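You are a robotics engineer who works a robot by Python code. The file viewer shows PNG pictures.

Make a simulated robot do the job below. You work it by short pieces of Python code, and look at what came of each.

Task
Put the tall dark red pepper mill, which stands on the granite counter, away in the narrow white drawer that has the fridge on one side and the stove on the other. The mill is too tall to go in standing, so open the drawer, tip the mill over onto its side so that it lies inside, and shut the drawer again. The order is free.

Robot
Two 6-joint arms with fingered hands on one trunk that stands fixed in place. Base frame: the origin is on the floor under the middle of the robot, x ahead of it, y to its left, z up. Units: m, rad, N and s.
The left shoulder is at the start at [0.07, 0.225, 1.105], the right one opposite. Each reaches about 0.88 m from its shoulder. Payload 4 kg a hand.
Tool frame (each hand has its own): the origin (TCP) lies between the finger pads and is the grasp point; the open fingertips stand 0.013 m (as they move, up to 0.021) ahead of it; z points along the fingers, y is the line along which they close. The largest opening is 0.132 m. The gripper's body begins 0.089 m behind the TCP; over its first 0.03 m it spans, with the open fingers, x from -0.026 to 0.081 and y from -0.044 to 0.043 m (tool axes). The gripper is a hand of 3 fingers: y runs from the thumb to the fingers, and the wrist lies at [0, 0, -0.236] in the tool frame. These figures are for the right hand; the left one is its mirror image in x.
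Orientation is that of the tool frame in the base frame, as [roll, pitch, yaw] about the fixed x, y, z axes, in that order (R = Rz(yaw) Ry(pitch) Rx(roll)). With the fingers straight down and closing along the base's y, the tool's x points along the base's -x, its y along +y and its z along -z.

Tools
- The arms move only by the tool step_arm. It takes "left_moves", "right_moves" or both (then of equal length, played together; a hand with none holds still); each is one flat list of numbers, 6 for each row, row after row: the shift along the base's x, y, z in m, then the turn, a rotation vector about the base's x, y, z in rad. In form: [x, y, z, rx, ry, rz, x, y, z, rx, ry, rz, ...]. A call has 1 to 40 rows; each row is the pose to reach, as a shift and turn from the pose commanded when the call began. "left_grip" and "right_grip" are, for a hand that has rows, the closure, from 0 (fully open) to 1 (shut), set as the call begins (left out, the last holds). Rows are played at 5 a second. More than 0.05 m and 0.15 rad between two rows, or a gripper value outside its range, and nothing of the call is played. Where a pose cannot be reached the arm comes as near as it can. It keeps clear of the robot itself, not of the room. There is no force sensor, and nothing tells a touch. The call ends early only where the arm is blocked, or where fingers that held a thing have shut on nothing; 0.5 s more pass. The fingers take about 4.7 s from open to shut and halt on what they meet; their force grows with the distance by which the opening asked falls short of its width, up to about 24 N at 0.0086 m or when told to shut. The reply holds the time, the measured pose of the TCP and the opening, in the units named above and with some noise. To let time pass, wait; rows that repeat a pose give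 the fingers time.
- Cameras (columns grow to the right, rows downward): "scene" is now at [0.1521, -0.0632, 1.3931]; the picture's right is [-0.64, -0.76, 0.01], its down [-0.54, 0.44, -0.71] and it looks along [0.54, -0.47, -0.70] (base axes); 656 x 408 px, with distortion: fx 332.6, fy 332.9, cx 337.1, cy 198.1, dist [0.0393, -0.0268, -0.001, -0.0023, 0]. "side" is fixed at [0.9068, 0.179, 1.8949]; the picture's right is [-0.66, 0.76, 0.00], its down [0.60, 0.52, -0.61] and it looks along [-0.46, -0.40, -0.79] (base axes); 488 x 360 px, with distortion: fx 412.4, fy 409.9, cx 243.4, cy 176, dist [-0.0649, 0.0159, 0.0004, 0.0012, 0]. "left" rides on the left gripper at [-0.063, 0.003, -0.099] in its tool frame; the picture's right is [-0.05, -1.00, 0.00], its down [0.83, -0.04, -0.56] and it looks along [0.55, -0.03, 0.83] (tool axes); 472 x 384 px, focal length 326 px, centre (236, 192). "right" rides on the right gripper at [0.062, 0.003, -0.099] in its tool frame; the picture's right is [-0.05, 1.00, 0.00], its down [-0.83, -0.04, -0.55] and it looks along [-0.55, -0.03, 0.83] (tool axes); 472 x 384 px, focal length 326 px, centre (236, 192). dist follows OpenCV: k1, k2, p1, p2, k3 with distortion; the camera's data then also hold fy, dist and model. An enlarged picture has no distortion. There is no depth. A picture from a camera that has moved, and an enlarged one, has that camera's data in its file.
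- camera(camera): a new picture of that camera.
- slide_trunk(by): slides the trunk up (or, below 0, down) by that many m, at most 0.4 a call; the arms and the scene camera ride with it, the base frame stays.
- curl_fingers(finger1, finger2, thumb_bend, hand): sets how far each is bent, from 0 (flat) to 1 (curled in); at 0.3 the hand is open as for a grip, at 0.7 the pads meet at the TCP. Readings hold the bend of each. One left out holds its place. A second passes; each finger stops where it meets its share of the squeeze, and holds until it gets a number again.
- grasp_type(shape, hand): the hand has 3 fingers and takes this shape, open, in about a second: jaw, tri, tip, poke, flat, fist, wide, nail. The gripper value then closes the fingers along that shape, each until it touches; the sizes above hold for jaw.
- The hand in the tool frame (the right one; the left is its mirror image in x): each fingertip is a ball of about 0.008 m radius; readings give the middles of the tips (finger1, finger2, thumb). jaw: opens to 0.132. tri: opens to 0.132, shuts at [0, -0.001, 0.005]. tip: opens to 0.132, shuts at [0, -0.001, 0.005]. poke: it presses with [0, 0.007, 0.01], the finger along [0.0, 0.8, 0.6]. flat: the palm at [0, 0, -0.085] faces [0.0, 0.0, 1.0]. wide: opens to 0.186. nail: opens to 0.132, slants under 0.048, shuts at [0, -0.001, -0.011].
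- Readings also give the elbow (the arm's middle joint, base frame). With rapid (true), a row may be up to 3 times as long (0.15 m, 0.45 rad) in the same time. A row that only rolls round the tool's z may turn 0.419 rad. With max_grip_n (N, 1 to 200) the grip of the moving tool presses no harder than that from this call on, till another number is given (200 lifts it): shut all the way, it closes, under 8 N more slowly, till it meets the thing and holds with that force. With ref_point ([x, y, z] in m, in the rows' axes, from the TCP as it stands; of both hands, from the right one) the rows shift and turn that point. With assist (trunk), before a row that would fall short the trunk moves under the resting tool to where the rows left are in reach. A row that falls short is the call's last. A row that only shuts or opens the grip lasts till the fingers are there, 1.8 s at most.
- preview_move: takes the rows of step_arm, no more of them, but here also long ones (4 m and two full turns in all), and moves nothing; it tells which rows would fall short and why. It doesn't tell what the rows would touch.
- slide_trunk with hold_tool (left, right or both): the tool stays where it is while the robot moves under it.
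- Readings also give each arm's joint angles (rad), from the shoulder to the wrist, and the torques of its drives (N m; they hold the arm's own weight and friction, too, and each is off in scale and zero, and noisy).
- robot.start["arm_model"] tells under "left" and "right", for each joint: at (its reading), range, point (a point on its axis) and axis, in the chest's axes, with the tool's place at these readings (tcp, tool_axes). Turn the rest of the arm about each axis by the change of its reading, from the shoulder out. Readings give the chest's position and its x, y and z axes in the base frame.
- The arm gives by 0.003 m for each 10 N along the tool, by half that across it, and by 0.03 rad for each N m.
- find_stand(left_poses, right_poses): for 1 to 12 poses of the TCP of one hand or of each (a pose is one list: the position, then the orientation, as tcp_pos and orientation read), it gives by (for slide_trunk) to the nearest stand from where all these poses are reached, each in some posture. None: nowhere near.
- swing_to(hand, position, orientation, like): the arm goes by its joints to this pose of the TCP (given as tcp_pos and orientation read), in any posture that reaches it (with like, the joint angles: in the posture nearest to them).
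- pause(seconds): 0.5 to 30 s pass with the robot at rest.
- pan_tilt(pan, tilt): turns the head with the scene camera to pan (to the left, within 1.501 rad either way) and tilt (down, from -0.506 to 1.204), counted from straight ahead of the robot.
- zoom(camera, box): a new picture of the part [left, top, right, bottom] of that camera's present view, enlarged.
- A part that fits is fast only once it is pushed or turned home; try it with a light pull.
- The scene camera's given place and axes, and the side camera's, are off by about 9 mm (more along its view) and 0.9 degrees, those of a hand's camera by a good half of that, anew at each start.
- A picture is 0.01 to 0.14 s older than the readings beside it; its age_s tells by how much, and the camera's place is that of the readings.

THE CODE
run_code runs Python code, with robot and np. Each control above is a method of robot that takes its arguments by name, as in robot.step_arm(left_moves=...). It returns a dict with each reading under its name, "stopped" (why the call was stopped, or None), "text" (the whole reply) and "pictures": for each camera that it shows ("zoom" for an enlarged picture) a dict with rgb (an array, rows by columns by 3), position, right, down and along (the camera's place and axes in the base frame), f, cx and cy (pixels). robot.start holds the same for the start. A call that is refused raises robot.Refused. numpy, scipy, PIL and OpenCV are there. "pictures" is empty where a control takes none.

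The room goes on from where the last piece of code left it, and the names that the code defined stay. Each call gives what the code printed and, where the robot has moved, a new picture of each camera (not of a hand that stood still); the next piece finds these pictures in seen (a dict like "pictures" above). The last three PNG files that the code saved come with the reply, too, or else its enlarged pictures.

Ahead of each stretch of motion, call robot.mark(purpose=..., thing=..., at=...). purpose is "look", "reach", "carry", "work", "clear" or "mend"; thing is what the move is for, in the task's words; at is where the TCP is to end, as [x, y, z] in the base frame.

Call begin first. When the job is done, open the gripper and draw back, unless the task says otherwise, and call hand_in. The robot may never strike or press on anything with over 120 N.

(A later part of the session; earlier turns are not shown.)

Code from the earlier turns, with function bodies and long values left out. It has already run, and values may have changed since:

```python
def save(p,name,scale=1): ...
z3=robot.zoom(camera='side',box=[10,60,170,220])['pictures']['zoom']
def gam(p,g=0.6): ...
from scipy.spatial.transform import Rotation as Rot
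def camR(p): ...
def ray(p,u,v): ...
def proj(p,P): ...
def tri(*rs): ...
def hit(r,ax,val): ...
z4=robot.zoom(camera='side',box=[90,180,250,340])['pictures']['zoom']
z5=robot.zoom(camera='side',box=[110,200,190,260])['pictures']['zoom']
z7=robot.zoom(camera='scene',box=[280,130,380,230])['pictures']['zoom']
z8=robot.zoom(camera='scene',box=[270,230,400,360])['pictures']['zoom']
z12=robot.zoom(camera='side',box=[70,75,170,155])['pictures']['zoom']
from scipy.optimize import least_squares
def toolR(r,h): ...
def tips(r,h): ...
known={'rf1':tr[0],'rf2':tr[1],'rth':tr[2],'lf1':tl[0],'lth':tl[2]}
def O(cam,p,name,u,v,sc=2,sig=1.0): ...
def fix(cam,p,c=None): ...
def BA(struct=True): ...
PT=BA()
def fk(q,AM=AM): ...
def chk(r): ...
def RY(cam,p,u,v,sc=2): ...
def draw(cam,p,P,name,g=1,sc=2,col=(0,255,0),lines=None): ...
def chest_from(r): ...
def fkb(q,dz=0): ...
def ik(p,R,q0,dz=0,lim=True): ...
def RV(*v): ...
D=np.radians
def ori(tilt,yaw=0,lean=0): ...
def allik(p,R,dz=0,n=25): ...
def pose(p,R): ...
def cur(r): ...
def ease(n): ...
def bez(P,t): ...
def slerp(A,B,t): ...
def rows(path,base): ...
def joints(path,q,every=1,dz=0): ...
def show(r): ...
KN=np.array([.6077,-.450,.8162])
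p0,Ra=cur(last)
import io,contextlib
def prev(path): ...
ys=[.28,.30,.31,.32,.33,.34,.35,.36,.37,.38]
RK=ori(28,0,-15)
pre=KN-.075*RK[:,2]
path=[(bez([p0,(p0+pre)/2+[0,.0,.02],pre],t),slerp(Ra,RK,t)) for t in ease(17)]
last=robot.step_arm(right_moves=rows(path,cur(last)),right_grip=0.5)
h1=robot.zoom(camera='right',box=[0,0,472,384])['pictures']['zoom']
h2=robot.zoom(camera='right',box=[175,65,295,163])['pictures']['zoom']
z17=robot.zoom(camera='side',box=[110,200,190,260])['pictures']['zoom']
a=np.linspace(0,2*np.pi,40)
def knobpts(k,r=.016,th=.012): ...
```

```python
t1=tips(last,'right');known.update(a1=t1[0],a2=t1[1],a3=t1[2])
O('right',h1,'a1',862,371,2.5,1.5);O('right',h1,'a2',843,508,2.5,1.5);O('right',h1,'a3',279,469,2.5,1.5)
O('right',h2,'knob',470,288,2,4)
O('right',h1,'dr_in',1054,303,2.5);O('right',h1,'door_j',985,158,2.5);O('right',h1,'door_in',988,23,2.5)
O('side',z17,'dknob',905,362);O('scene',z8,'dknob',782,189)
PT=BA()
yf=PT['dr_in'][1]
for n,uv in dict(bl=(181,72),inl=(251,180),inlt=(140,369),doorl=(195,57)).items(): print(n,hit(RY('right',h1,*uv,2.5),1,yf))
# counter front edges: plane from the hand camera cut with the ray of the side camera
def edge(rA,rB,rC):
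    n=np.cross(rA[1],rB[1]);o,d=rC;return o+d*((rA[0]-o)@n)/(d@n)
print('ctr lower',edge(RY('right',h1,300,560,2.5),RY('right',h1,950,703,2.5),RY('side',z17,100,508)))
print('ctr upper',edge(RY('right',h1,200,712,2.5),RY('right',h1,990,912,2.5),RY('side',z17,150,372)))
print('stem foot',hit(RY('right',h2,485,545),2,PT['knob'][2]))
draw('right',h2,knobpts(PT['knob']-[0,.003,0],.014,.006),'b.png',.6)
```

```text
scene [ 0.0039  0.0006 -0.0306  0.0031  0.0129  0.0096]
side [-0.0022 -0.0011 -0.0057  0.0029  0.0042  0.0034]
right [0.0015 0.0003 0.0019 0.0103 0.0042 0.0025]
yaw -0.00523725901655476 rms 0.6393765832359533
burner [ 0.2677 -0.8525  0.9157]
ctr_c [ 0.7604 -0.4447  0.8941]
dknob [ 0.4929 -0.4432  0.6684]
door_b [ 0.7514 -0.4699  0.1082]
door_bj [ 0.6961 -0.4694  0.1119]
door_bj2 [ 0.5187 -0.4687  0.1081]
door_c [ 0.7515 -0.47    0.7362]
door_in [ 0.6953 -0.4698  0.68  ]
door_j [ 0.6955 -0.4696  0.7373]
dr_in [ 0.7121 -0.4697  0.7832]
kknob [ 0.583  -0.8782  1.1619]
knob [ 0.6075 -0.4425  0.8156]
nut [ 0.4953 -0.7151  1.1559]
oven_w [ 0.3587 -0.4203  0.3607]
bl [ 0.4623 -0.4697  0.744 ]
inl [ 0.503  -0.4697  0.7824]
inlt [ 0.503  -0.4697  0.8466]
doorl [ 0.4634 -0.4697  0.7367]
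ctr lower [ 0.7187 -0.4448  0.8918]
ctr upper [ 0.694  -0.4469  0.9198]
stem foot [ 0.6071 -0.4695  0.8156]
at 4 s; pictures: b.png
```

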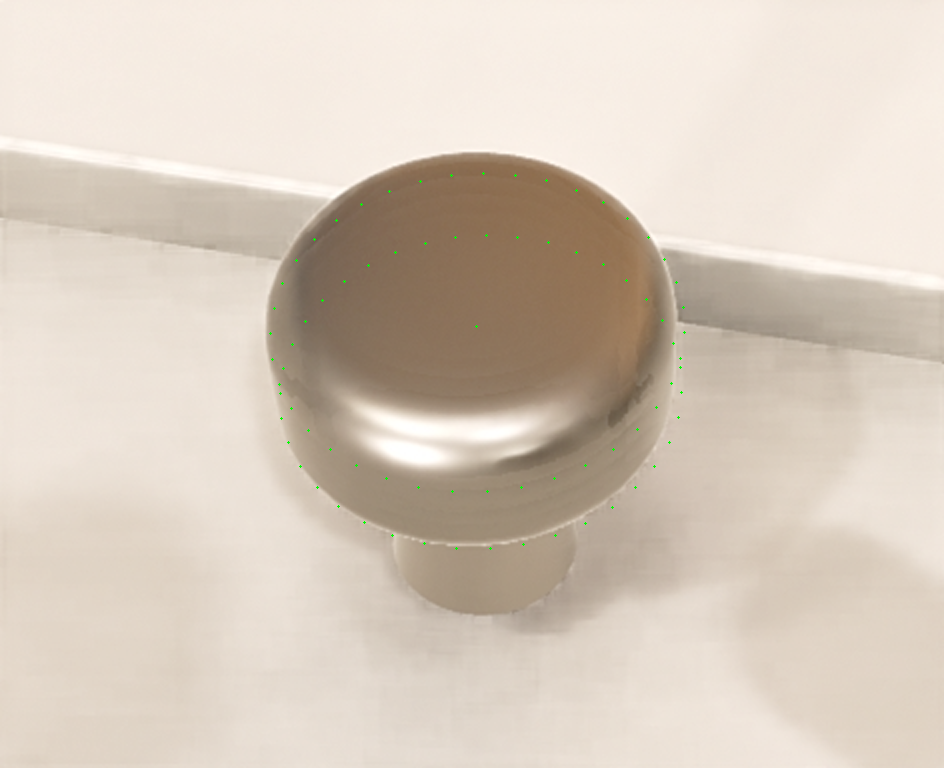

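```python
KT=np.array([.6072,-.4495,.8146])
G=KT-RK@np.array([0,-.001,.005])
p0,Ra=cur(last)
path=[(p0+(G-p0)*t,slerp(Ra,RK,t)) for t in ease(7)]
robot.mark(purpose='reach',thing='knob of the narrow white drawer',at=[float(v) for v in G])
last=robot.step_arm(right_moves=rows(path,cur(last)),right_grip=0.62)
show(last);print(G,tips(last,'right'))
h3=robot.zoom(camera='right',box=[100,60,380,288])['pictures']['zoom']
draw('right',h3,np.r_[knobpts(PT['knob']-[0,.003,0],.014,.006),tips(last,'right')],'a.png',.6)
```

```text
rows 7 max step [0.014 0.005]
stopped None
time_s 6.2
right_tcp_pos [0.6089, -0.4466, 0.8182]
right_orientation [-2.843, 0.471, 1.701]
right_width 0.0501
right_bend [0.55, 0.55, 0.55]
right_fingertips [[0.0121, 0.0327, 0.0049], [-0.0118, 0.0335, 0.0047], [0.0007, -0.0354, 0.0043]]
right_joint angles [1.953, 0.216, 0.0, 1.002, -0.661, -1.18, 0.084]
right_joint torques [18.99, -1.26, 0.09, -3.64, -0.26, -0.36, -0.02]
chest position [0.0214, 0.0008, 1.1045]
chest axes [[0.9998, 0.0, -0.0191], [0.0, 1.0, 0.0001], [0.0191, -0.0001, 0.9998]]
[ 0.6093 -0.4472  0.8186] [[ 0.6379 -0.4385  0.8   ]
 [ 0.6415 -0.4595  0.8108]
 [ 0.5736 -0.4477  0.8235]]
at 6 s; pictures: scene, right, side, a.png
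```

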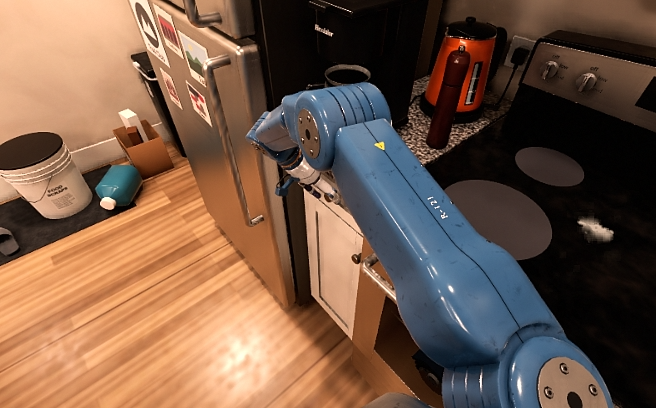

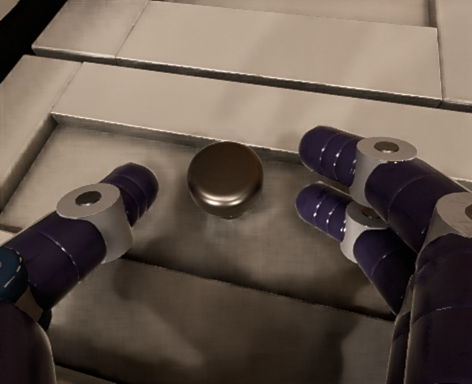

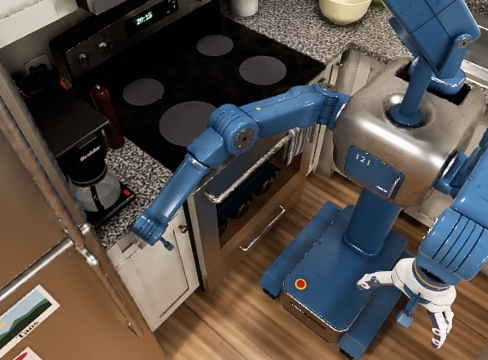

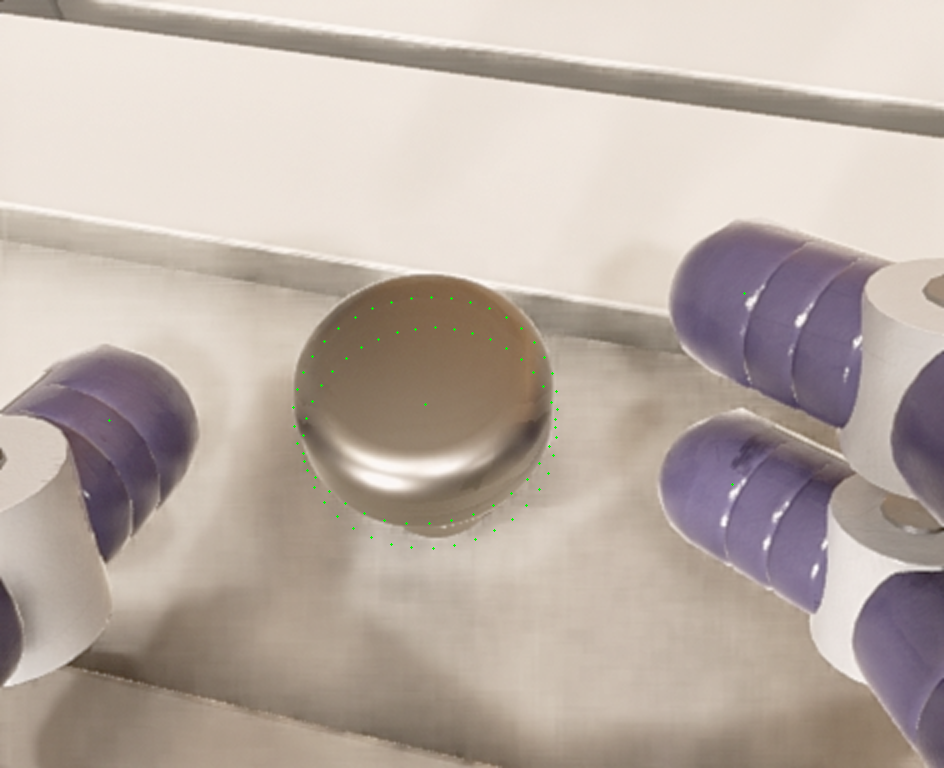

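```python
kc,e=tri(RY('right',h2,472,349),RY('right',h3,423,400),RY('side',z5,510,350),RY('scene',z7,643,553));print(kc,e)
kc2,e=tri(RY('right',h2,472,349),RY('right',h3,423,400));print(kc2,e)
p0,Ra=cur(last);print(Ra.T@(kc-p0),Ra.T@(kc2-p0))
for p,w in((h2,411),(h3,258)):
    q=fix('right',p)
    for k in(kc,kc2): print('dia',w/2/p['f']*((k-q['position'])@q['along']))
```

```text
[ 0.607  -0.4476  0.8154] [0.0004, 0.0012, 0.0009, 0.0006]
[ 0.6054 -0.4539  0.8104] [0.0001, 0.0001]
[ 0.0006 -0.0011  0.0033] [-0.0025 -0.0013  0.0108]
dia 0.028089615849087694
dia 0.029369214263552556
dia 0.027790462473277818
dia 0.02966940847229891
at 6 s; pictures: none, as the robot has not moved
```

```python
G2=p0+.003*Ra[:,2]+[0,-.0005,0]
robot.mark(purpose='reach',thing='knob of the narrow white drawer',at=[float(v) for v in G2])
last=robot.step_arm(right_moves=rows([(G2,Ra)]*5,cur(last)),right_grip=1.0)
show(last)
```

```text
rows 5 max step [0.003 0.   ]
stopped None
time_s 7.7
right_tcp_pos [0.6102, -0.4489, 0.8164]
right_orientation [-2.846, 0.471, 1.703]
right_width 0.0192
right_bend [0.65, 0.66, 0.63]
right_fingertips [[0.0121, 0.0171, 0.0055], [-0.0114, 0.0152, 0.0052], [0.0004, -0.0235, 0.005]]
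right_joint angles [1.951, 0.22, 0.0, 1.004, -0.665, -1.175, 0.084]
right_joint torques [18.31, -1.61, 0.14, -3.71, -0.28, -0.54, -0.06]
chest position [0.0217, 0.0009, 1.1045]
chest axes [[0.9998, 0.0, -0.0194], [0.0, 1.0, 0.0], [0.0194, 0.0, 0.9998]]
at 8 s; pictures: scene, right, side
```

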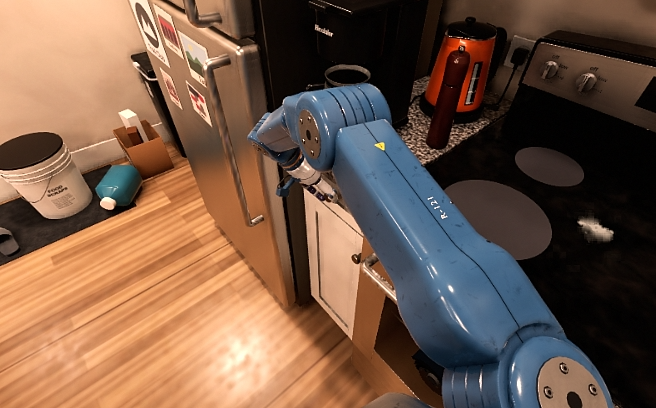

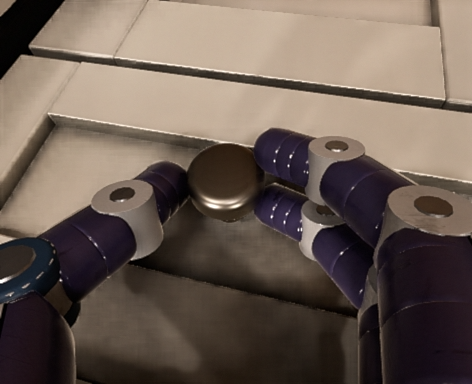

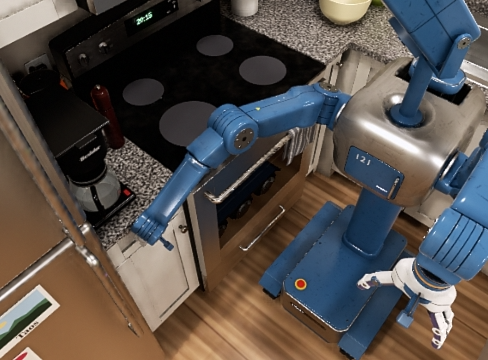

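```python
r_grip=last
p0,Ra=cur(last);dirn=np.array([.002,1,0])
path=[(p0+dirn*.26*t,Ra) for t in ease(18)]
robot.mark(purpose='work',thing='narrow white drawer',at=[float(v) for v in p0+dirn*.26])
last=robot.step_arm(right_moves=rows(path,cur(last)))
show(last)
```

```text
rows 18 max step [0.02 0.  ]
stopped None
time_s 11.7
right_tcp_pos [0.6082, -0.189, 0.8158]
right_orientation [-2.85, 0.468, 1.702]
right_width 0.0171
right_bend [0.67, 0.68, 0.63]
right_fingertips [[0.0114, 0.0139, 0.0042], [-0.0122, 0.0107, 0.0055], [-0.0008, -0.0198, 0.0034]]
right_joint angles [1.927, -0.279, 0.0, 0.948, -0.325, -1.33, 0.326]
right_joint torques [21.36, 0.82, 0.14, -5.86, -0.4, 0.54, -0.05]
chest position [0.0198, 0.0001, 1.104]
chest axes [[0.9998, 0.0, -0.0183], [0.0, 1.0, 0.0004], [0.0183, -0.0004, 0.9998]]
at 12 s; pictures: scene, right, side
```

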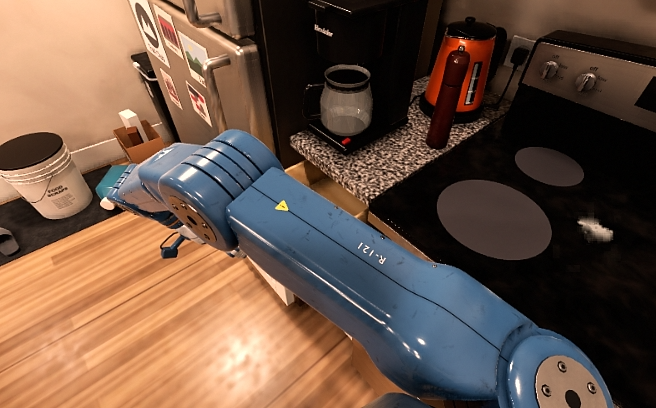

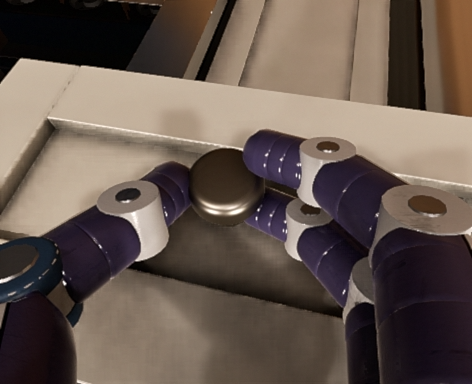

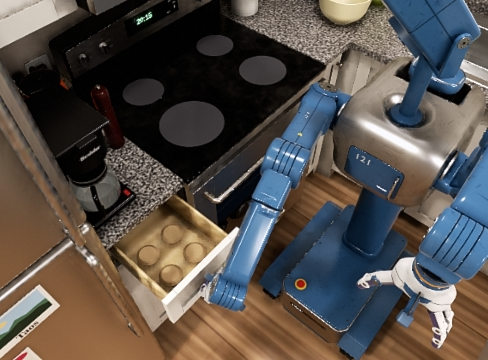

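```python
r_pull=last
z18=robot.zoom(camera='side',box=[95,190,255,325])['pictures']['zoom']
z19=robot.zoom(camera='scene',box=[380,30,530,165])['pictures']['zoom']
z20=robot.zoom(camera='scene',box=[270,0,480,230])['pictures']['zoom']
save(gam(z18,.8),'a.png',2.5);save(gam(z19,.6),'b.png',2);save(gam(z20,.5),'c.png',2)
```

```text
at 12 s; pictures: a.png, b.png, c.png
```

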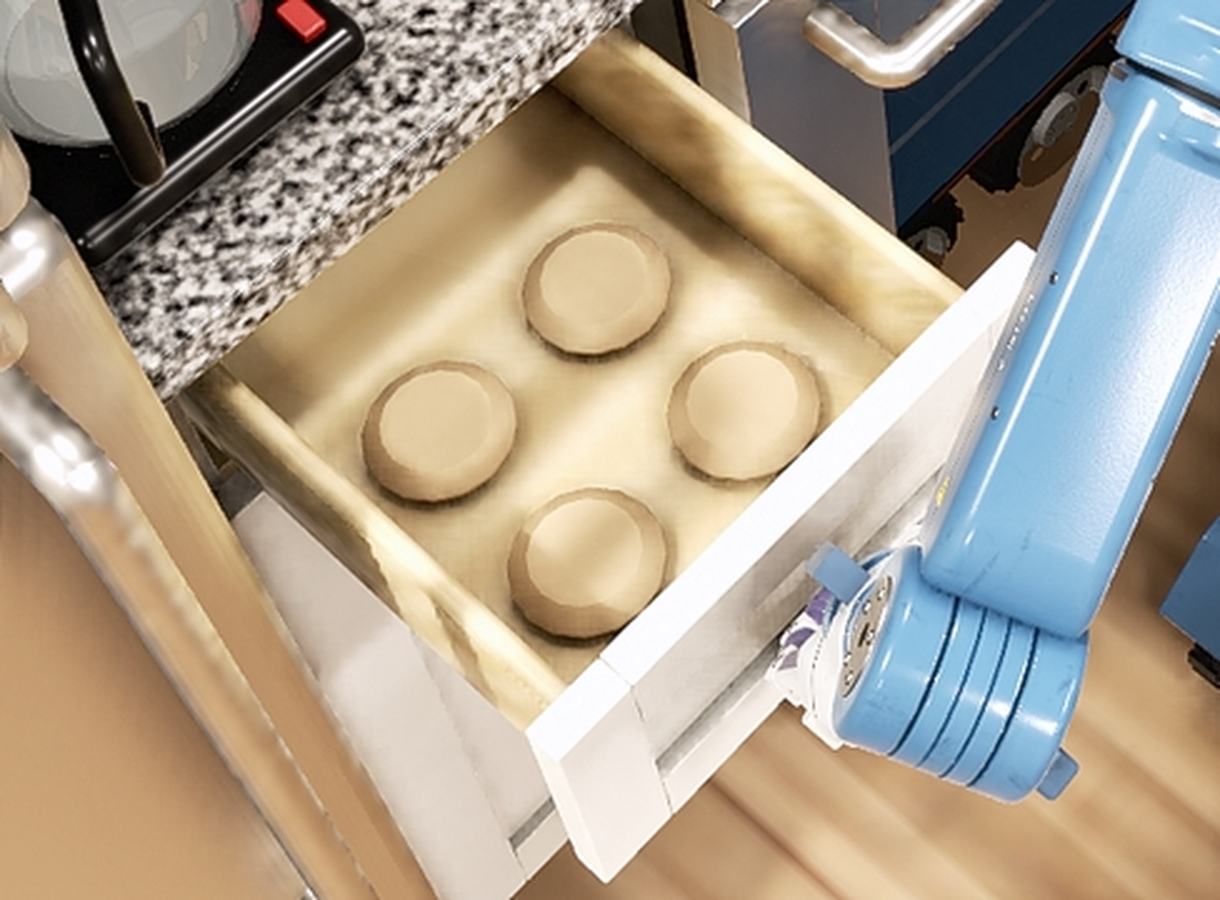

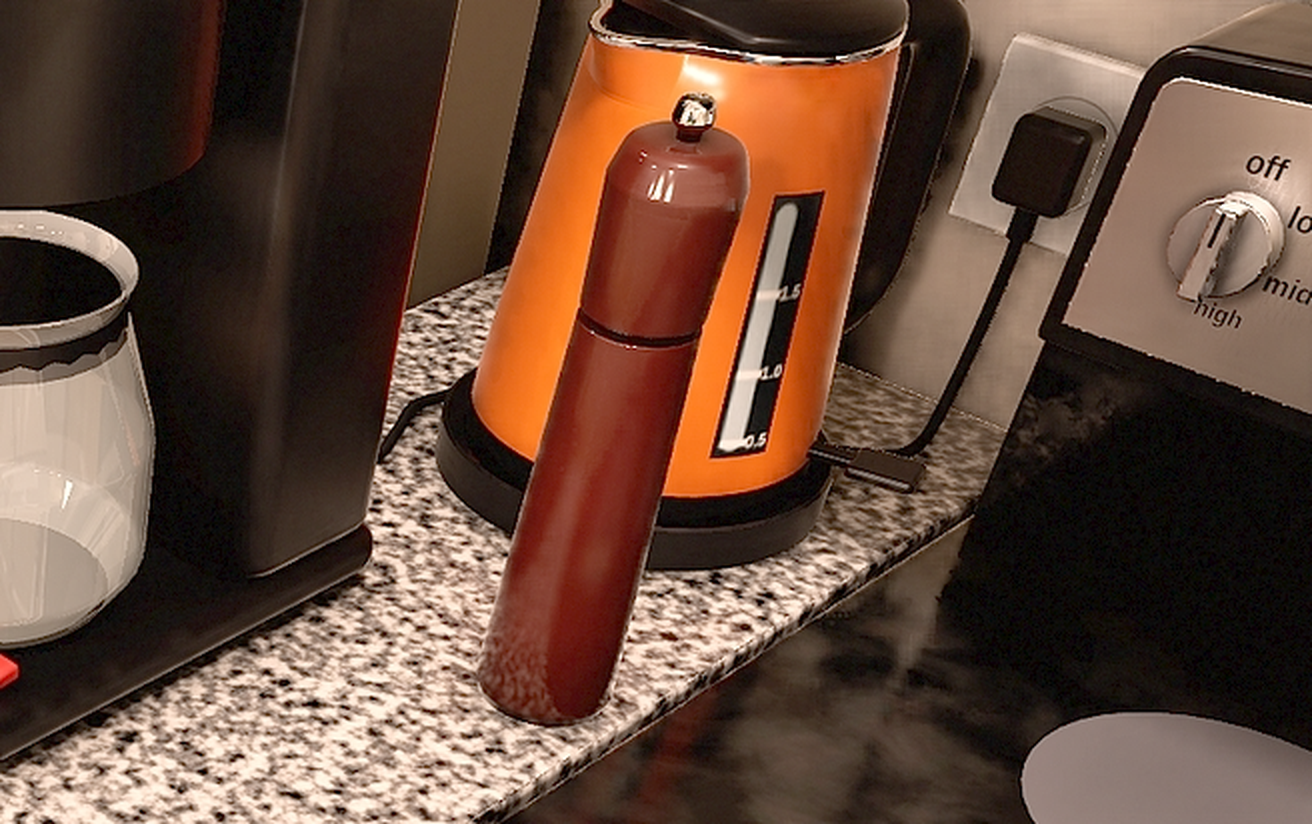

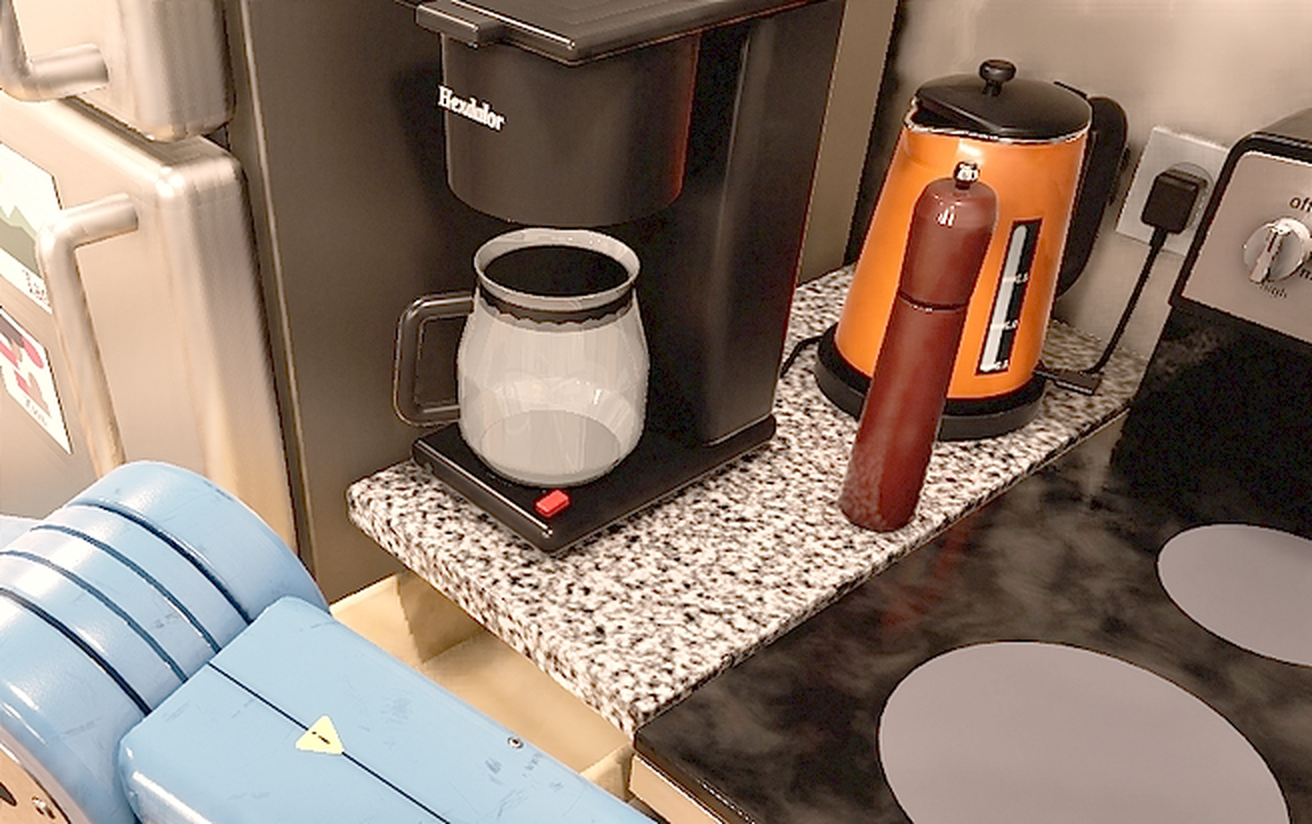

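```python
z21=robot.zoom(camera='side',box=[125,218,220,290])['pictures']['zoom']
save(gam(z21,1),'a.png',2.5)
z22=robot.zoom(camera='scene',box=[295,150,385,230])['pictures']['zoom']
save(gam(z22,.7),'b.png',2)
yF=yf+.259
for n,uv in dict(top_far=(548,757),top_near=(1036,252),bot=(607,882),inn=(662,781)).items(): print(n,hit(RY('side',z18,*uv,2.5),1,yF))
for n,uv in dict(back_far=(527,728),back_near=(1019,240)).items(): print(n,hit(RY('side',z18,*uv,2.5),2,.886))
for z in(.76,.77,.78,.79):
    print(z,[hit(RY('side',z18,*uv,2.5),2,z)[:2].round(3) for uv in((597,289),(440,431),(746,411),(588,563))],'floor/wall',[hit(RY('side',z18,*uv,2.5),2,z)[:2].round(3) for uv in((555,85),(893,353))], 'dia',np.linalg.norm(hit(RY('side',z18,523,289,2.5),2,z)-hit(RY('side',z18,671,289,2.5),2,z)).round(3))
for z in(.84,.85,.86,.87):
    print(z,'wall tops',[hit(RY('side',z18,*uv,2.5),2,z)[:2].round(3) for uv in((615,28),(962,290),(218,366),(565,685))])
print('wall top',edge(RY('side',z18,218,366,2.5),RY('side',z18,565,685,2.5),RY('scene',z20,365,598)))
print('cm top corner',tri(RY('side',z3,414,214,1.5),RY('scene',z20,575,50)),'cm base',tri(RY('side',z4,338,66),RY('scene',z20,548,535)))
```

```text
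top_far [ 0.7549 -0.2107  0.9006]
top_near [ 0.4726 -0.2107  0.9125]
bot [ 0.7518 -0.2107  0.7493]
inn [ 0.7132 -0.2107  0.7881]
back_far [ 0.7501 -0.2311  0.886 ]
back_near [ 0.4612 -0.2308  0.886 ]
0.76 [array([ 0.56 , -0.419]), array([ 0.66 , -0.419]), array([ 0.559, -0.318]), array([ 0.66 , -0.318])] floor/wall [array([ 0.492, -0.523]), array([ 0.492, -0.286])] dia 0.072
0.77 [array([ 0.563, -0.414]), array([ 0.662, -0.414]), array([ 0.562, -0.313]), array([ 0.662, -0.314])] floor/wall [array([ 0.495, -0.517]), array([ 0.495, -0.282])] dia 0.071
0.78 [array([ 0.566, -0.409]), array([ 0.665, -0.409]), array([ 0.565, -0.309]), array([ 0.665, -0.309])] floor/wall [array([ 0.499, -0.511]), array([ 0.499, -0.278])] dia 0.071
0.79 [array([ 0.569, -0.403]), array([ 0.667, -0.403]), array([ 0.569, -0.305]), array([ 0.667, -0.305])] floor/wall [array([ 0.503, -0.505]), array([ 0.503, -0.274])] dia 0.07
0.84 wall tops [array([ 0.479, -0.476]), array([ 0.477, -0.252]), array([ 0.721, -0.476]), array([ 0.72 , -0.251])]
0.85 wall tops [array([ 0.483, -0.47 ]), array([ 0.481, -0.248]), array([ 0.722, -0.47 ]), array([ 0.722, -0.247])]
0.86 wall tops [array([ 0.487, -0.464]), array([ 0.485, -0.244]), array([ 0.724, -0.463]), array([ 0.724, -0.243])]
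0.87 wall tops [array([ 0.491, -0.458]), array([ 0.489, -0.239]), array([ 0.726, -0.457]), array([ 0.726, -0.239])]
wall top [ 0.7229 -0.4271  0.8525]
cm top corner (array([ 0.5971, -0.4965,  1.235 ]), [0.0011, 0.0011]) cm base (array([ 0.599 , -0.4935,  0.9477]), [0.0004, 0.0004])
at 12 s; pictures: a.png, b.png
```

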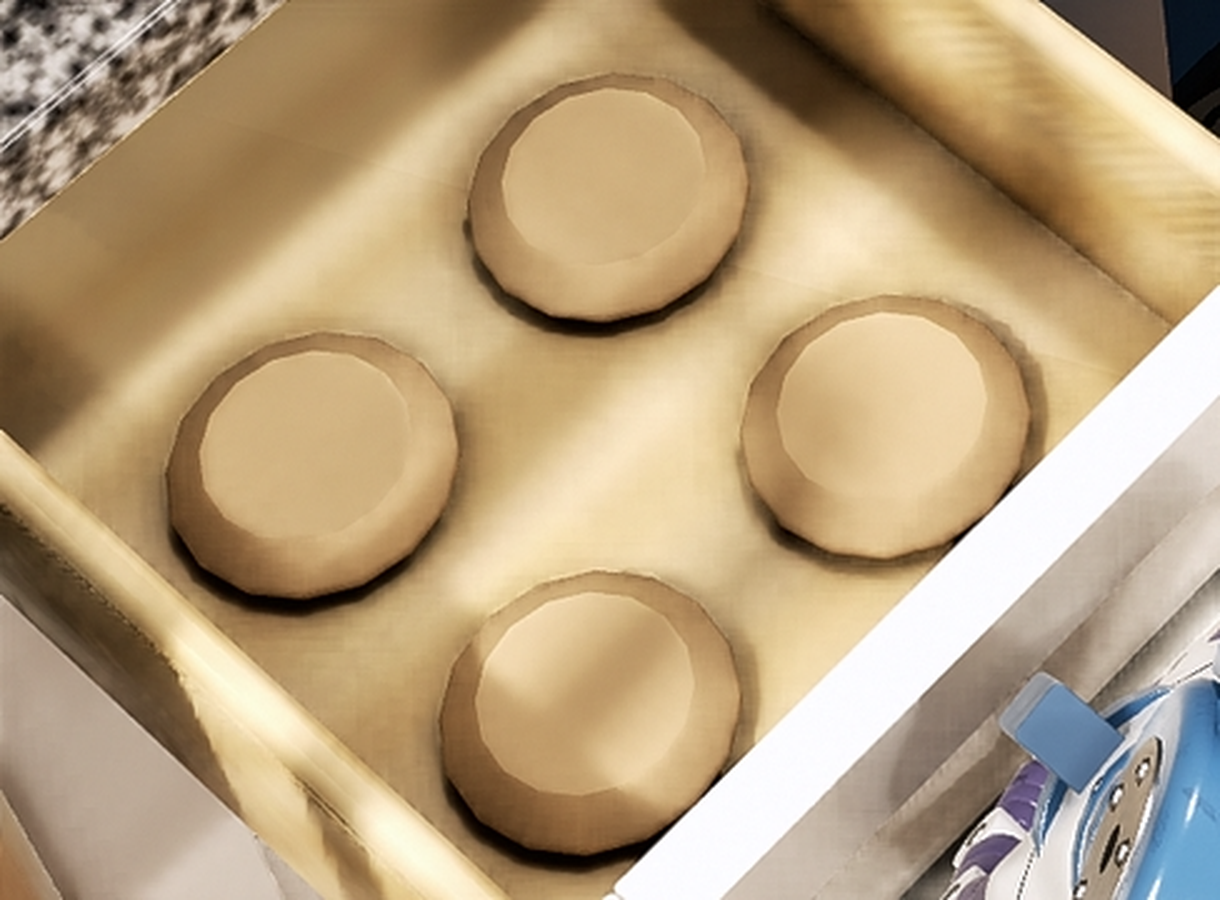

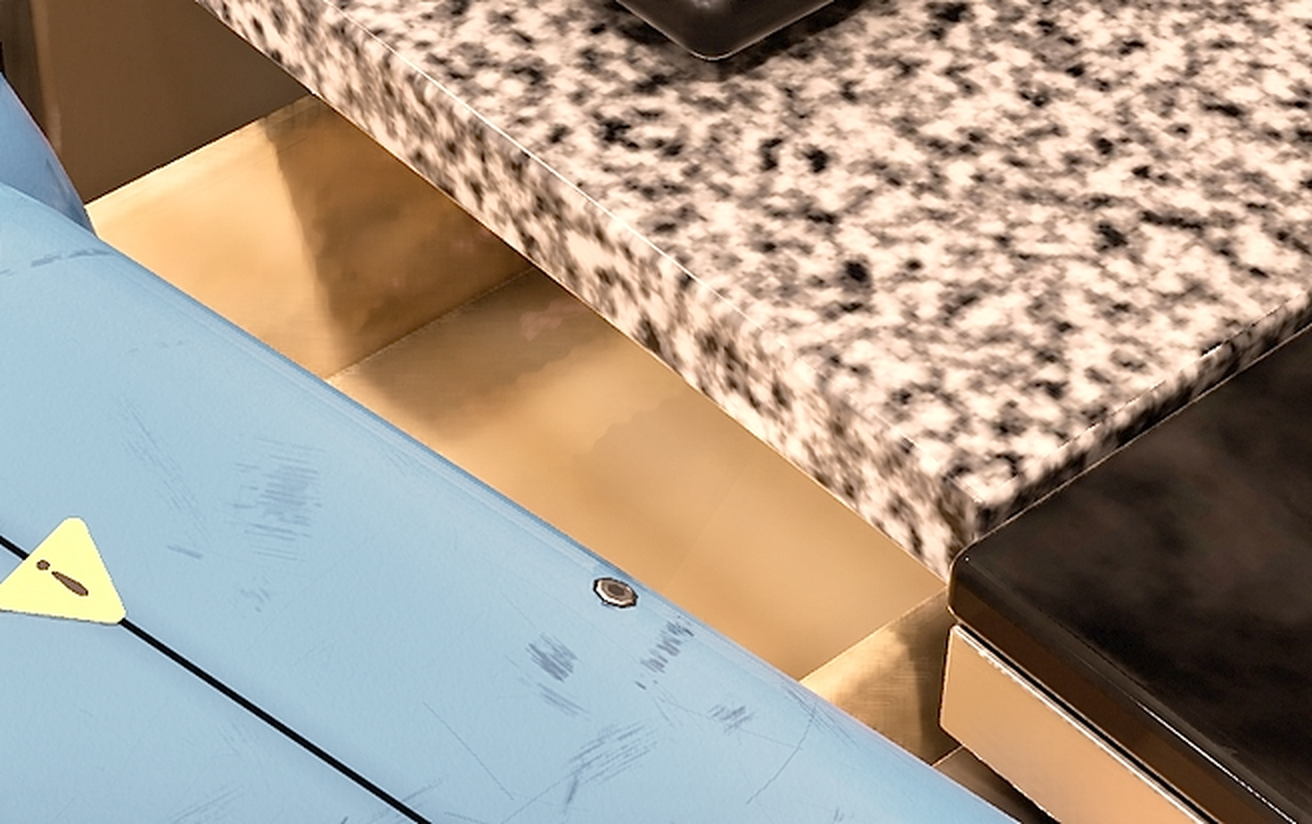

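```python
p0,Ra=cur(last)
kp=p0+Ra@np.array([0,-.003,.005])
Rb=RV(D(3),0,0)@Ra
path=[]
for t in ease(7):
    R=slerp(Ra,Rb,t);path.append((kp+np.array([0,.064,0])*t-R@np.array([0,-.003,.005]),R))
txt=prev(path);print(txt)
if 'every row' in txt:
    robot.mark(purpose='work',thing='narrow white drawer',at=[float(v) for v in path[-1][0]])
    last=robot.step_arm(right_moves=rows(path,cur(last)));show(last)
```

```text
every row is in reach
rows 7 max step [0.012 0.01 ]
stopped None
time_s 13.5
right_tcp_pos [0.6094, -0.1232, 0.8166]
right_orientation [-2.857, 0.415, 1.7]
right_width 0.0162
right_bend [0.67, 0.69, 0.63]
right_fingertips [[0.0124, 0.0127, 0.0037], [-0.0122, 0.0102, 0.0047], [0.0001, -0.0216, 0.0039]]
right_joint angles [1.871, -0.363, 0.0, 0.796, -0.232, -1.422, 0.344]
right_joint torques [24.98, 2.34, 0.03, -8.94, -1.11, 1.74, -0.11]
chest position [0.0197, 0.0001, 1.104]
chest axes [[0.9998, 0.0, -0.0182], [0.0, 1.0, 0.0004], [0.0182, -0.0004, 0.9998]]
at 13 s; pictures: scene, right, side
```

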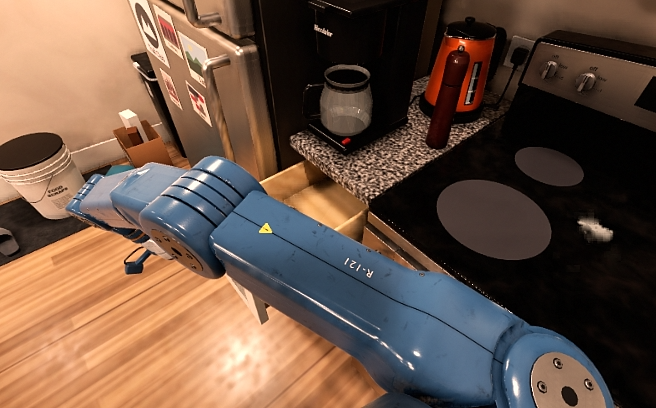

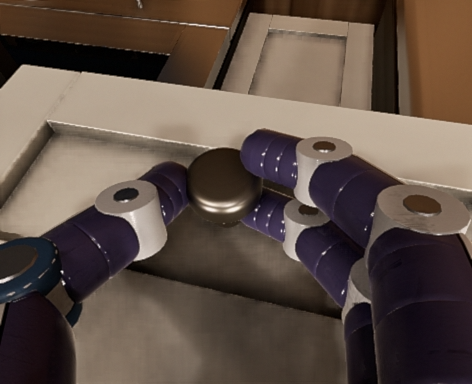

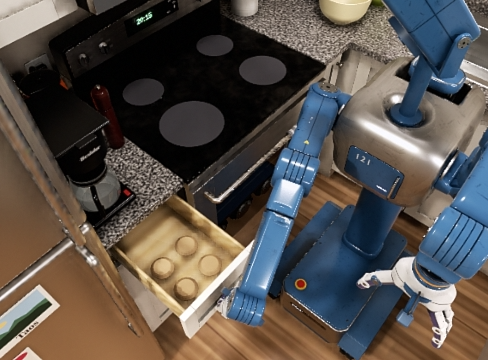

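```python
r_open=last
z23=robot.zoom(camera='side',box=[95,190,275,345])['pictures']['zoom']
yin=-.231+.065
P=[[.7501,yin,.886],[.4612,yin,.886]]+[[x,y+.065,.76] for x in(.56,.66) for y in(-.419,-.318)]
draw('side',z23,P,'a.png',1,2.5)
# mill axis: from silhouettes in scene (z19), side (z12), hand (h1)
sil=[('scene',z19,2,[(580,312),(701,332),(540,443),(668,473),(508,562),(636,600),(479,668),(612,690)]),
     ('side',z12,2,[(418,278),(478,410),(527,547),(287,314),(345,497)]),
     ('right',h1,2.5,[(262,800),(378,830),(216,945),(340,945)])]
rs=[RY(c,p,u,v,sc) for c,p,sc,L in sil for u,v in L]
def dist(r_,c):
    o,d=r_;t=((c-o[:2])@d[:2])/(d[:2]@d[:2]);P=o+t*d;return np.linalg.norm(P[:2]-c),P[2]
def f(x): return [dist(r_,x[:2])[0]-(x[2]+x[3]*(dist(r_,x[:2])[1]-.92)) for r_ in rs]
o=least_squares(f,[.495,-.717,.027,0]);print(o.x,np.round(o.fun,4));print([np.round(dist(r_,o.x[:2]),3) for r_ in rs])
mc=o.x[:2]
print('top z',dist(RY('scene',z19,698,94),mc),'nut',dist(RY('scene',z19,694,112),mc),dist(RY('side',z12,286,112),mc))
print('head r',dist(RY('scene',z19,605,180),mc),dist(RY('scene',z19,749,190),mc))
def frontpt(r_,c,rad):
    o,d=r_;t=((c-o[:2])@d[:2])/(d[:2]@d[:2])-rad/np.linalg.norm(d[:2]);return o+t*d
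print('base',frontpt(RY('scene',z19,535,724),mc,o.x[2]),frontpt(RY('side',z12,490,660),mc,o.x[2]),frontpt(RY('right',h1,322,797,2.5),mc,o.x[2]))
print('floor',hit(RY('scene',z22,400,340),0,.723),hit(RY('side',z18,700,203,2.5),0,.4915))
```

```text
[ 0.4951 -0.7142  0.0278 -0.0358] [-0.0005 -0.0004  0.0005  0.0003 -0.0001  0.0002 -0.0004 -0.0005 -0.0005  0.0022  0.0009 -0.0001  0.0004  0.     -0.0007 -0.0022  0.0009]
[array([0.021, 1.083]), array([0.022, 1.083]), array([0.024, 1.031]), array([0.024, 1.028]), array([0.026, 0.978]), array([0.026, 0.973]), array([0.027, 0.927]), array([0.027, 0.93 ]), array([0.022, 1.079]), array([0.027, 1.017]), array([0.028, 0.948]), array([0.022, 1.08 ]), array([0.025, 0.996]), array([0.028, 0.928]), array([0.027, 0.928]), array([0.023, 0.986]), array([0.027, 0.976])]
top z (np.float64(0.0007403275226268302), np.float64(1.162674121767817)) nut (np.float64(0.0004987165383469691), np.float64(1.1568371326991143)) (np.float64(0.0005239470304289105), np.float64(1.1566684077141882))
head r (np.float64(0.023731173897127103), np.float64(1.1307976689322086)) (np.float64(0.02378112484291921), np.float64(1.1345444358922456))
base [ 0.4811 -0.6902  0.9241] [ 0.5049 -0.6881  0.9256] [ 0.5023 -0.6873  0.921 ]
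floor [ 0.723  -0.4937  0.7593] [ 0.4915 -0.4179  0.7564]
at 13 s; pictures: a.png
```

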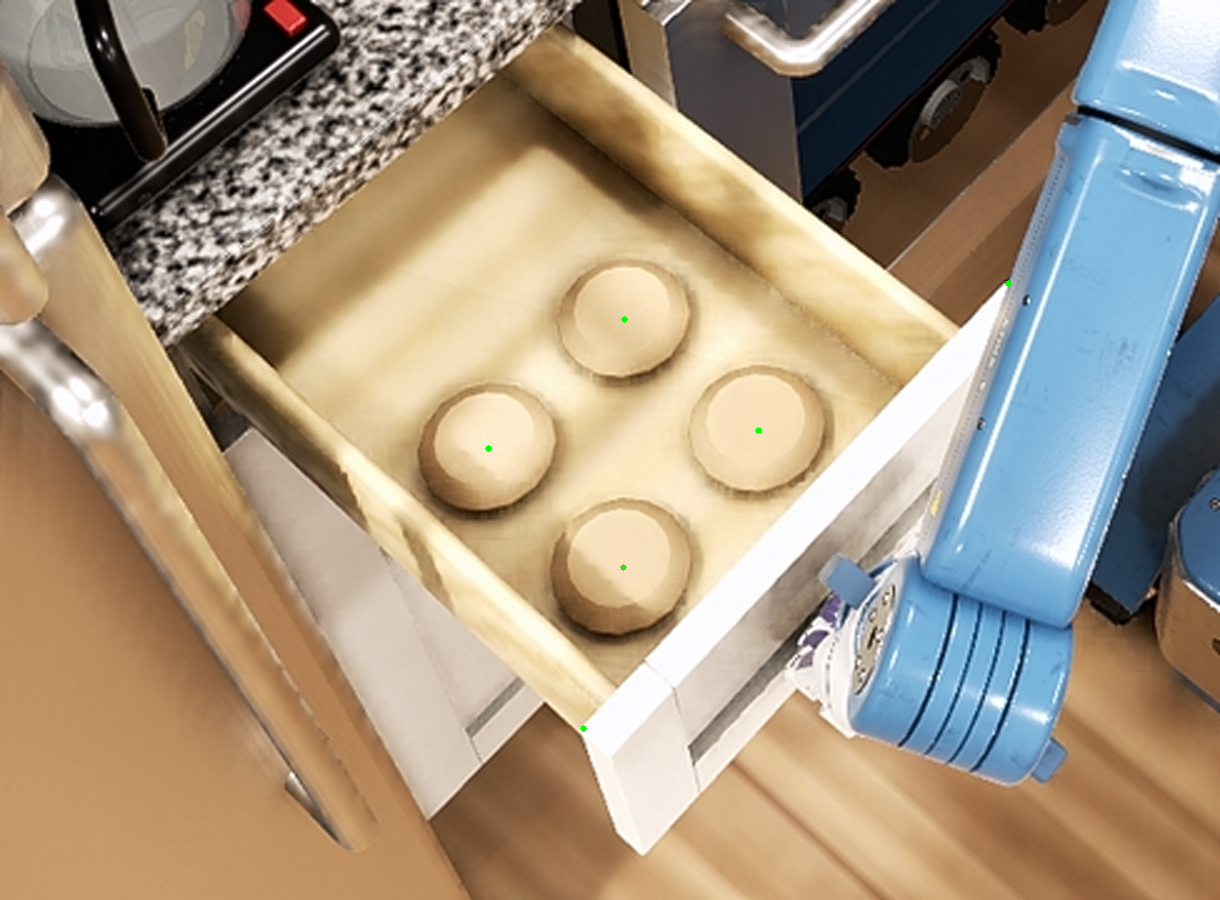

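```python
from scipy.interpolate import CubicSpline,PchipInterpolator
def boxes(op):
    y=-.4697+op
    return dict(counter=([.458,-1.1,.89],[.762,-.445,.921]),stove=([-.32,-1.1,0],[.455,-.42,.925]),ovenh=([-.25,-.42,.79],[.41,-.36,.83]),
     coffee=([.592,-.75,.92],[.755,-.488,1.245]),carafe=([.64,-.5,.96],[.75,-.44,1.1]),kettle=([.50,-.97,.92],[.67,-.79,1.17]),
     fridge=([.775,-1.1,0],[1.5,-.352,1.8]),fh=([.805,-.36,.6],[.84,-.29,1.7]),upper=([-.35,-1.1,1.35],[.77,-.66,2.2]),
     front=([.461,y-.019,.743],[.752,y,.887]),wl=([.479,-.9,.745],[.492,y-.019,.855]),wr=([.723,-.9,.745],[.736,y-.019,.855]),floor=([.479,-.9,.745],[.736,y-.019,.758]),cab=([.46,-1.1,0],[.755,-.47,.74]))
def handsph(w):
    h=w/2+.008;L=[]
    for x in(.012,-.012): L+=[[x,h,.005,.008],[x,h+.006,-.015,.011],[x,min(h+.012,.07),-.047,.013],[x,.04,-.08,.013]]
    L+=[[0,-h,.004,.008],[0,-h-.006,-.015,.012],[0,-min(h+.008,.06),-.045,.014],[0,-.035,-.08,.014]]
    L+=[[0,y,z,.028] for y in(-.018,.018) for z in(-.105,-.12)]+[[0,0,-.15,.038],[0,0,-.19,.05],[0,0,-.236,.066],[.069,.003,-.108,.016],[.069,.003,-.125,.016],[-.036,0,-.12,.016]]
    return np.array(L)
def clear(path,w,op,q,extra=None):
    B=boxes(op);best={}
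    for i,(p,R) in enumerate(path):
        H=handsph(w if np.isscalar(w) else w[i]);tag=['hand']*len(H)
        if extra is not None: H=np.r_[H,extra];tag+=['mill']*len(extra)
        Cc=p+H[:,:3]@R.T;rad=H[:,3]
        q,e=ik(p,R,q,0,False);pts=fkb(q)[2]
        A=np.r_[np.linspace(pts[1],pts[3],6),np.linspace(pts[3],pts[5],6)]
        Cc=np.r_[Cc,A];rad=np.r_[rad,[.065]*12];tag+=['arm']*12
        for n,(a_,b_) in B.items():
            d=np.linalg.norm(np.maximum(0,np.maximum(np.array(a_)-Cc,Cc-np.array(b_))),axis=1)-rad
            if n not in best or d.min()<best[n][0]: best[n]=(round(float(d.min()),3),i,tag[d.argmin()])
    print({k:v for k,v in best.items() if v[0]<.06})
def params(R):
    o=least_squares(lambda x:Rot.from_matrix(ori(*x)@R.T).as_rotvec(),[30,0,0]);return o.x
def spline(W,n,rotw=.22,ez=ease):
    W=np.array(W,float)
    d=np.sqrt((np.diff(W[:,:3],axis=0)**2).sum(1)+(rotw*D(np.linalg.norm(np.diff(W[:,3:],axis=0),axis=1)))**2)
    u=np.r_[0,np.cumsum(d)]/d.sum();f=PchipInterpolator(u,W)
    return [(f(t)[:3],ori(*f(t)[3:])) for t in ez(n)]
p0,Ra=cur(last);a0=params(Ra);print(a0)
MG=np.array([.495,-.714,1.04]);RM=ori(90,4,0);preM=MG-.085*RM[:,2]
W=[[*p0,*a0],[.622,-.112,.875,19,0,-14],[.622,-.135,.945,22,0,-12],[.575,-.30,1.01,48,1,-7],[.495,-.47,1.035,76,3,-2],[.486,-.56,1.04,87,4,0],[*preM,90,4,0]]
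path=[(p0,Ra)]+spline(W,28)
q=np.array(last['right_joint angles']);joints(path,q,2);clear(path[3:],.085,.323,q);rows(path,cur(last));print(prev(path))
print(prev(path+[(MG,RM),(MG+[0,0,.04],RM)]));clear([(MG,RM)],.085,.323,np.array([2.5,.9,0,1.7,-2.5,-1.6,.7]))
```

```text
[ 24.6577   0.6761 -14.8882]
0 [ 0.609 -0.123  0.817] [ 1.89 -0.37  0.82 -0.22 -1.41  0.34] 
2 [ 0.615 -0.117  0.836] [ 1.91 -0.36  0.8  -0.17 -1.44  0.32] 
4 [ 0.622 -0.112  0.868] [ 1.97 -0.34  0.78 -0.12 -1.48  0.29] 
6 [ 0.622 -0.121  0.917] [ 2.08 -0.34  0.84 -0.12 -1.51  0.26] 
8 [ 0.621 -0.146  0.956] [ 2.18 -0.33  0.91 -0.17 -1.51  0.24] 
10 [ 0.61  -0.193  0.981] [ 2.29 -0.32  1.09 -0.29 -1.44  0.24] 
12 [ 0.59  -0.255  1.   ] [ 2.41 -0.3   1.32 -0.48 -1.33  0.29] 
14 [ 0.569 -0.316  1.013] [ 2.49 -0.26  1.54 -0.7  -1.24  0.41] 
16 [ 0.539 -0.37   1.023] [ 2.55 -0.21  1.75 -0.97 -1.19  0.61] 
18 [ 0.51  -0.424  1.031] [ 2.58 -0.09  1.93 -1.28 -1.23  0.84] 
20 [ 0.494 -0.477  1.036] [ 2.55  0.1   2.02 -1.59 -1.39  1.01] 
22 [ 0.487 -0.528  1.039] [ 2.52  0.33  2.03 -1.88 -1.59  1.07] 
24 [ 0.486 -0.572  1.04 ] [ 2.5   0.53  2.   -2.11 -1.71  1.02] 
26 [ 0.487 -0.608  1.04 ] [ 2.5   0.67  1.94 -2.26 -1.75  0.94] 
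28 [ 0.489 -0.629  1.04 ] [ 2.5   0.75  1.9  -2.34 -1.75  0.89] 
{'counter': (0.034, 24, 'hand'), 'stove': (0.038, 24, 'hand'), 'coffee': (0.031, 25, 'hand'), 'front': (0.012, 0, 'hand'), 'wr': (0.053, 0, 'hand')}
rows 29 max step [0.035 0.092]
every row is in reach
every row is in reach
{'counter': (0.034, 0, 'hand'), 'stove': (0.041, 0, 'hand'), 'coffee': (0.025, 0, 'hand')}
at 13 s; pictures: scene, side
```

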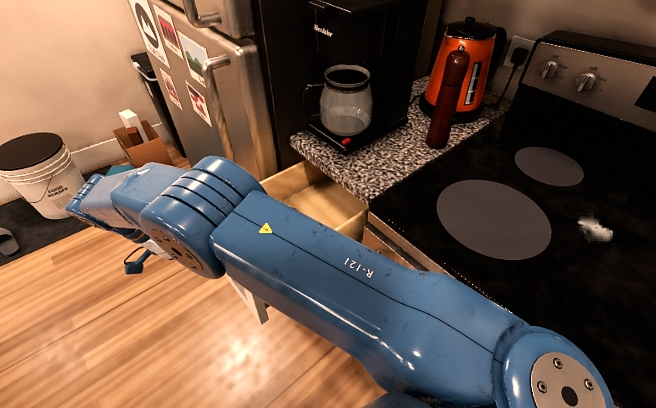

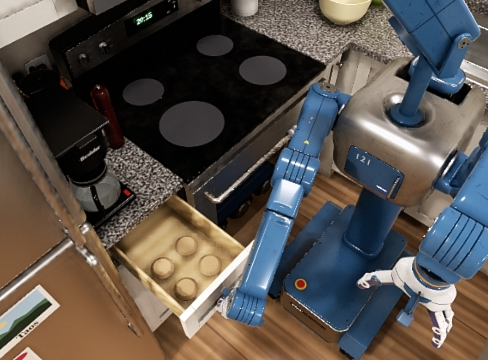

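```python
robot.mark(purpose='clear',thing='knob of the narrow white drawer',at=[float(v) for v in p0])
last=robot.step_arm(right_moves=[0]*6,right_grip=0.62);show(last)
if last['right_width']>.04:
    p0,Ra=cur(last);W[0]=[*p0,*params(Ra)]
    path=spline(W,27)
    robot.mark(purpose='reach',thing='tall dark red pepper mill',at=[float(v) for v in MG])
    last=robot.step_arm(right_moves=rows(path,cur(last)),right_grip=0.38);show(last);print(preM,params(cur(last)[1]))
```

```text
stopped None
time_s 14.9
right_tcp_pos [0.6085, -0.1236, 0.8156]
right_orientation [-2.85, 0.417, 1.706]
right_width 0.0513
right_bend [0.55, 0.55, 0.55]
right_fingertips [[0.012, 0.0332, 0.0052], [-0.0118, 0.0328, 0.0045], [-0.0001, -0.0352, 0.0037]]
right_joint angles [1.873, -0.363, 0.0, 0.799, -0.234, -1.424, 0.339]
right_joint torques [19.15, 1.63, 0.08, -3.31, -0.13, -0.44, -0.01]
chest position [0.0211, 0.0003, 1.1051]
chest axes [[0.9998, 0.0, -0.0191], [0.0, 1.0, 0.0], [0.0191, 0.0, 0.9998]]
rows 27 max step [0.036 0.096]
stopped None
time_s 21.3
right_tcp_pos [0.4905, -0.6306, 1.0406]
right_orientation [1.726, 1.562, 0.232]
right_width 0.08
right_bend [0.45, 0.45, 0.46]
right_fingertips [[0.0113, 0.0487, 0.0047], [-0.0121, 0.0492, 0.0057], [0.0004, -0.0505, 0.0043]]
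right_joint angles [2.508, 0.749, 0.0, 1.899, -2.354, -1.742, 0.892]
right_joint torques [12.34, -7.28, 0.12, -1.31, -0.55, -0.97, -0.03]
chest position [0.0211, 0.0003, 1.105]
chest axes [[0.9998, 0.0, -0.0192], [0.0, 1.0, 0.0], [0.0192, 0.0, 0.9998]]
[ 0.4891 -0.6292  1.04  ] [89.9221  4.3998  0.4979]
at 21 s; pictures: scene, right, side
```

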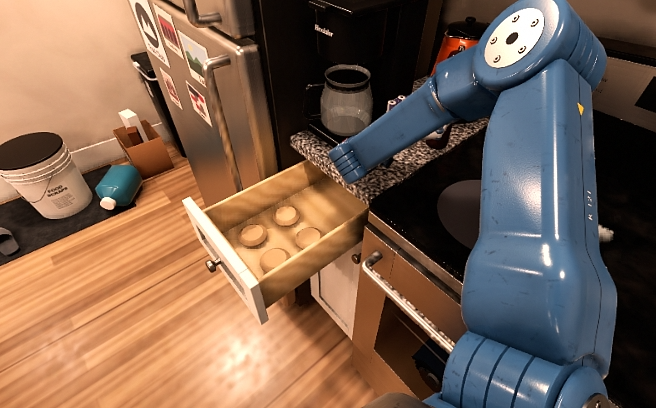

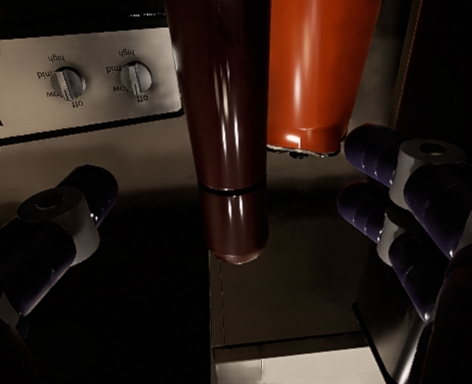

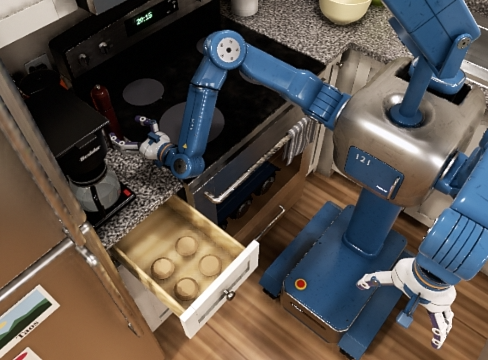

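```python
r_preM=last
h4=robot.zoom(camera='right',box=[0,0,472,384])['pictures']['zoom']
z24=robot.zoom(camera='scene',box=[175,150,385,330])['pictures']['zoom']
z25=robot.zoom(camera='scene',box=[220,195,340,285])['pictures']['zoom']
z26=robot.zoom(camera='side',box=[95,190,275,345])['pictures']['zoom']
def mr(h): return .0278-.0358*h
P=[[mc[0]+sg*mr(z-.92),mc[1]+.003,z] for z in np.linspace(.97,1.08,6) for sg in(-1,1)]
draw('right',h4,np.r_[P,tips(last,'right')],'a.png',.45,2)
P=[[.7501,yin,.886],[.4612,yin,.886]]+[[x,y+.065,.76] for x in(.56,.66) for y in(-.419,-.318)]+[PT['knob']+[0,.323,0]]
draw('scene',z24,P,'b.png',.9,2);draw('scene',z25,P,'c.png',.9,2)
```

```text
at 21 s; pictures: a.png, b.png, c.png
```

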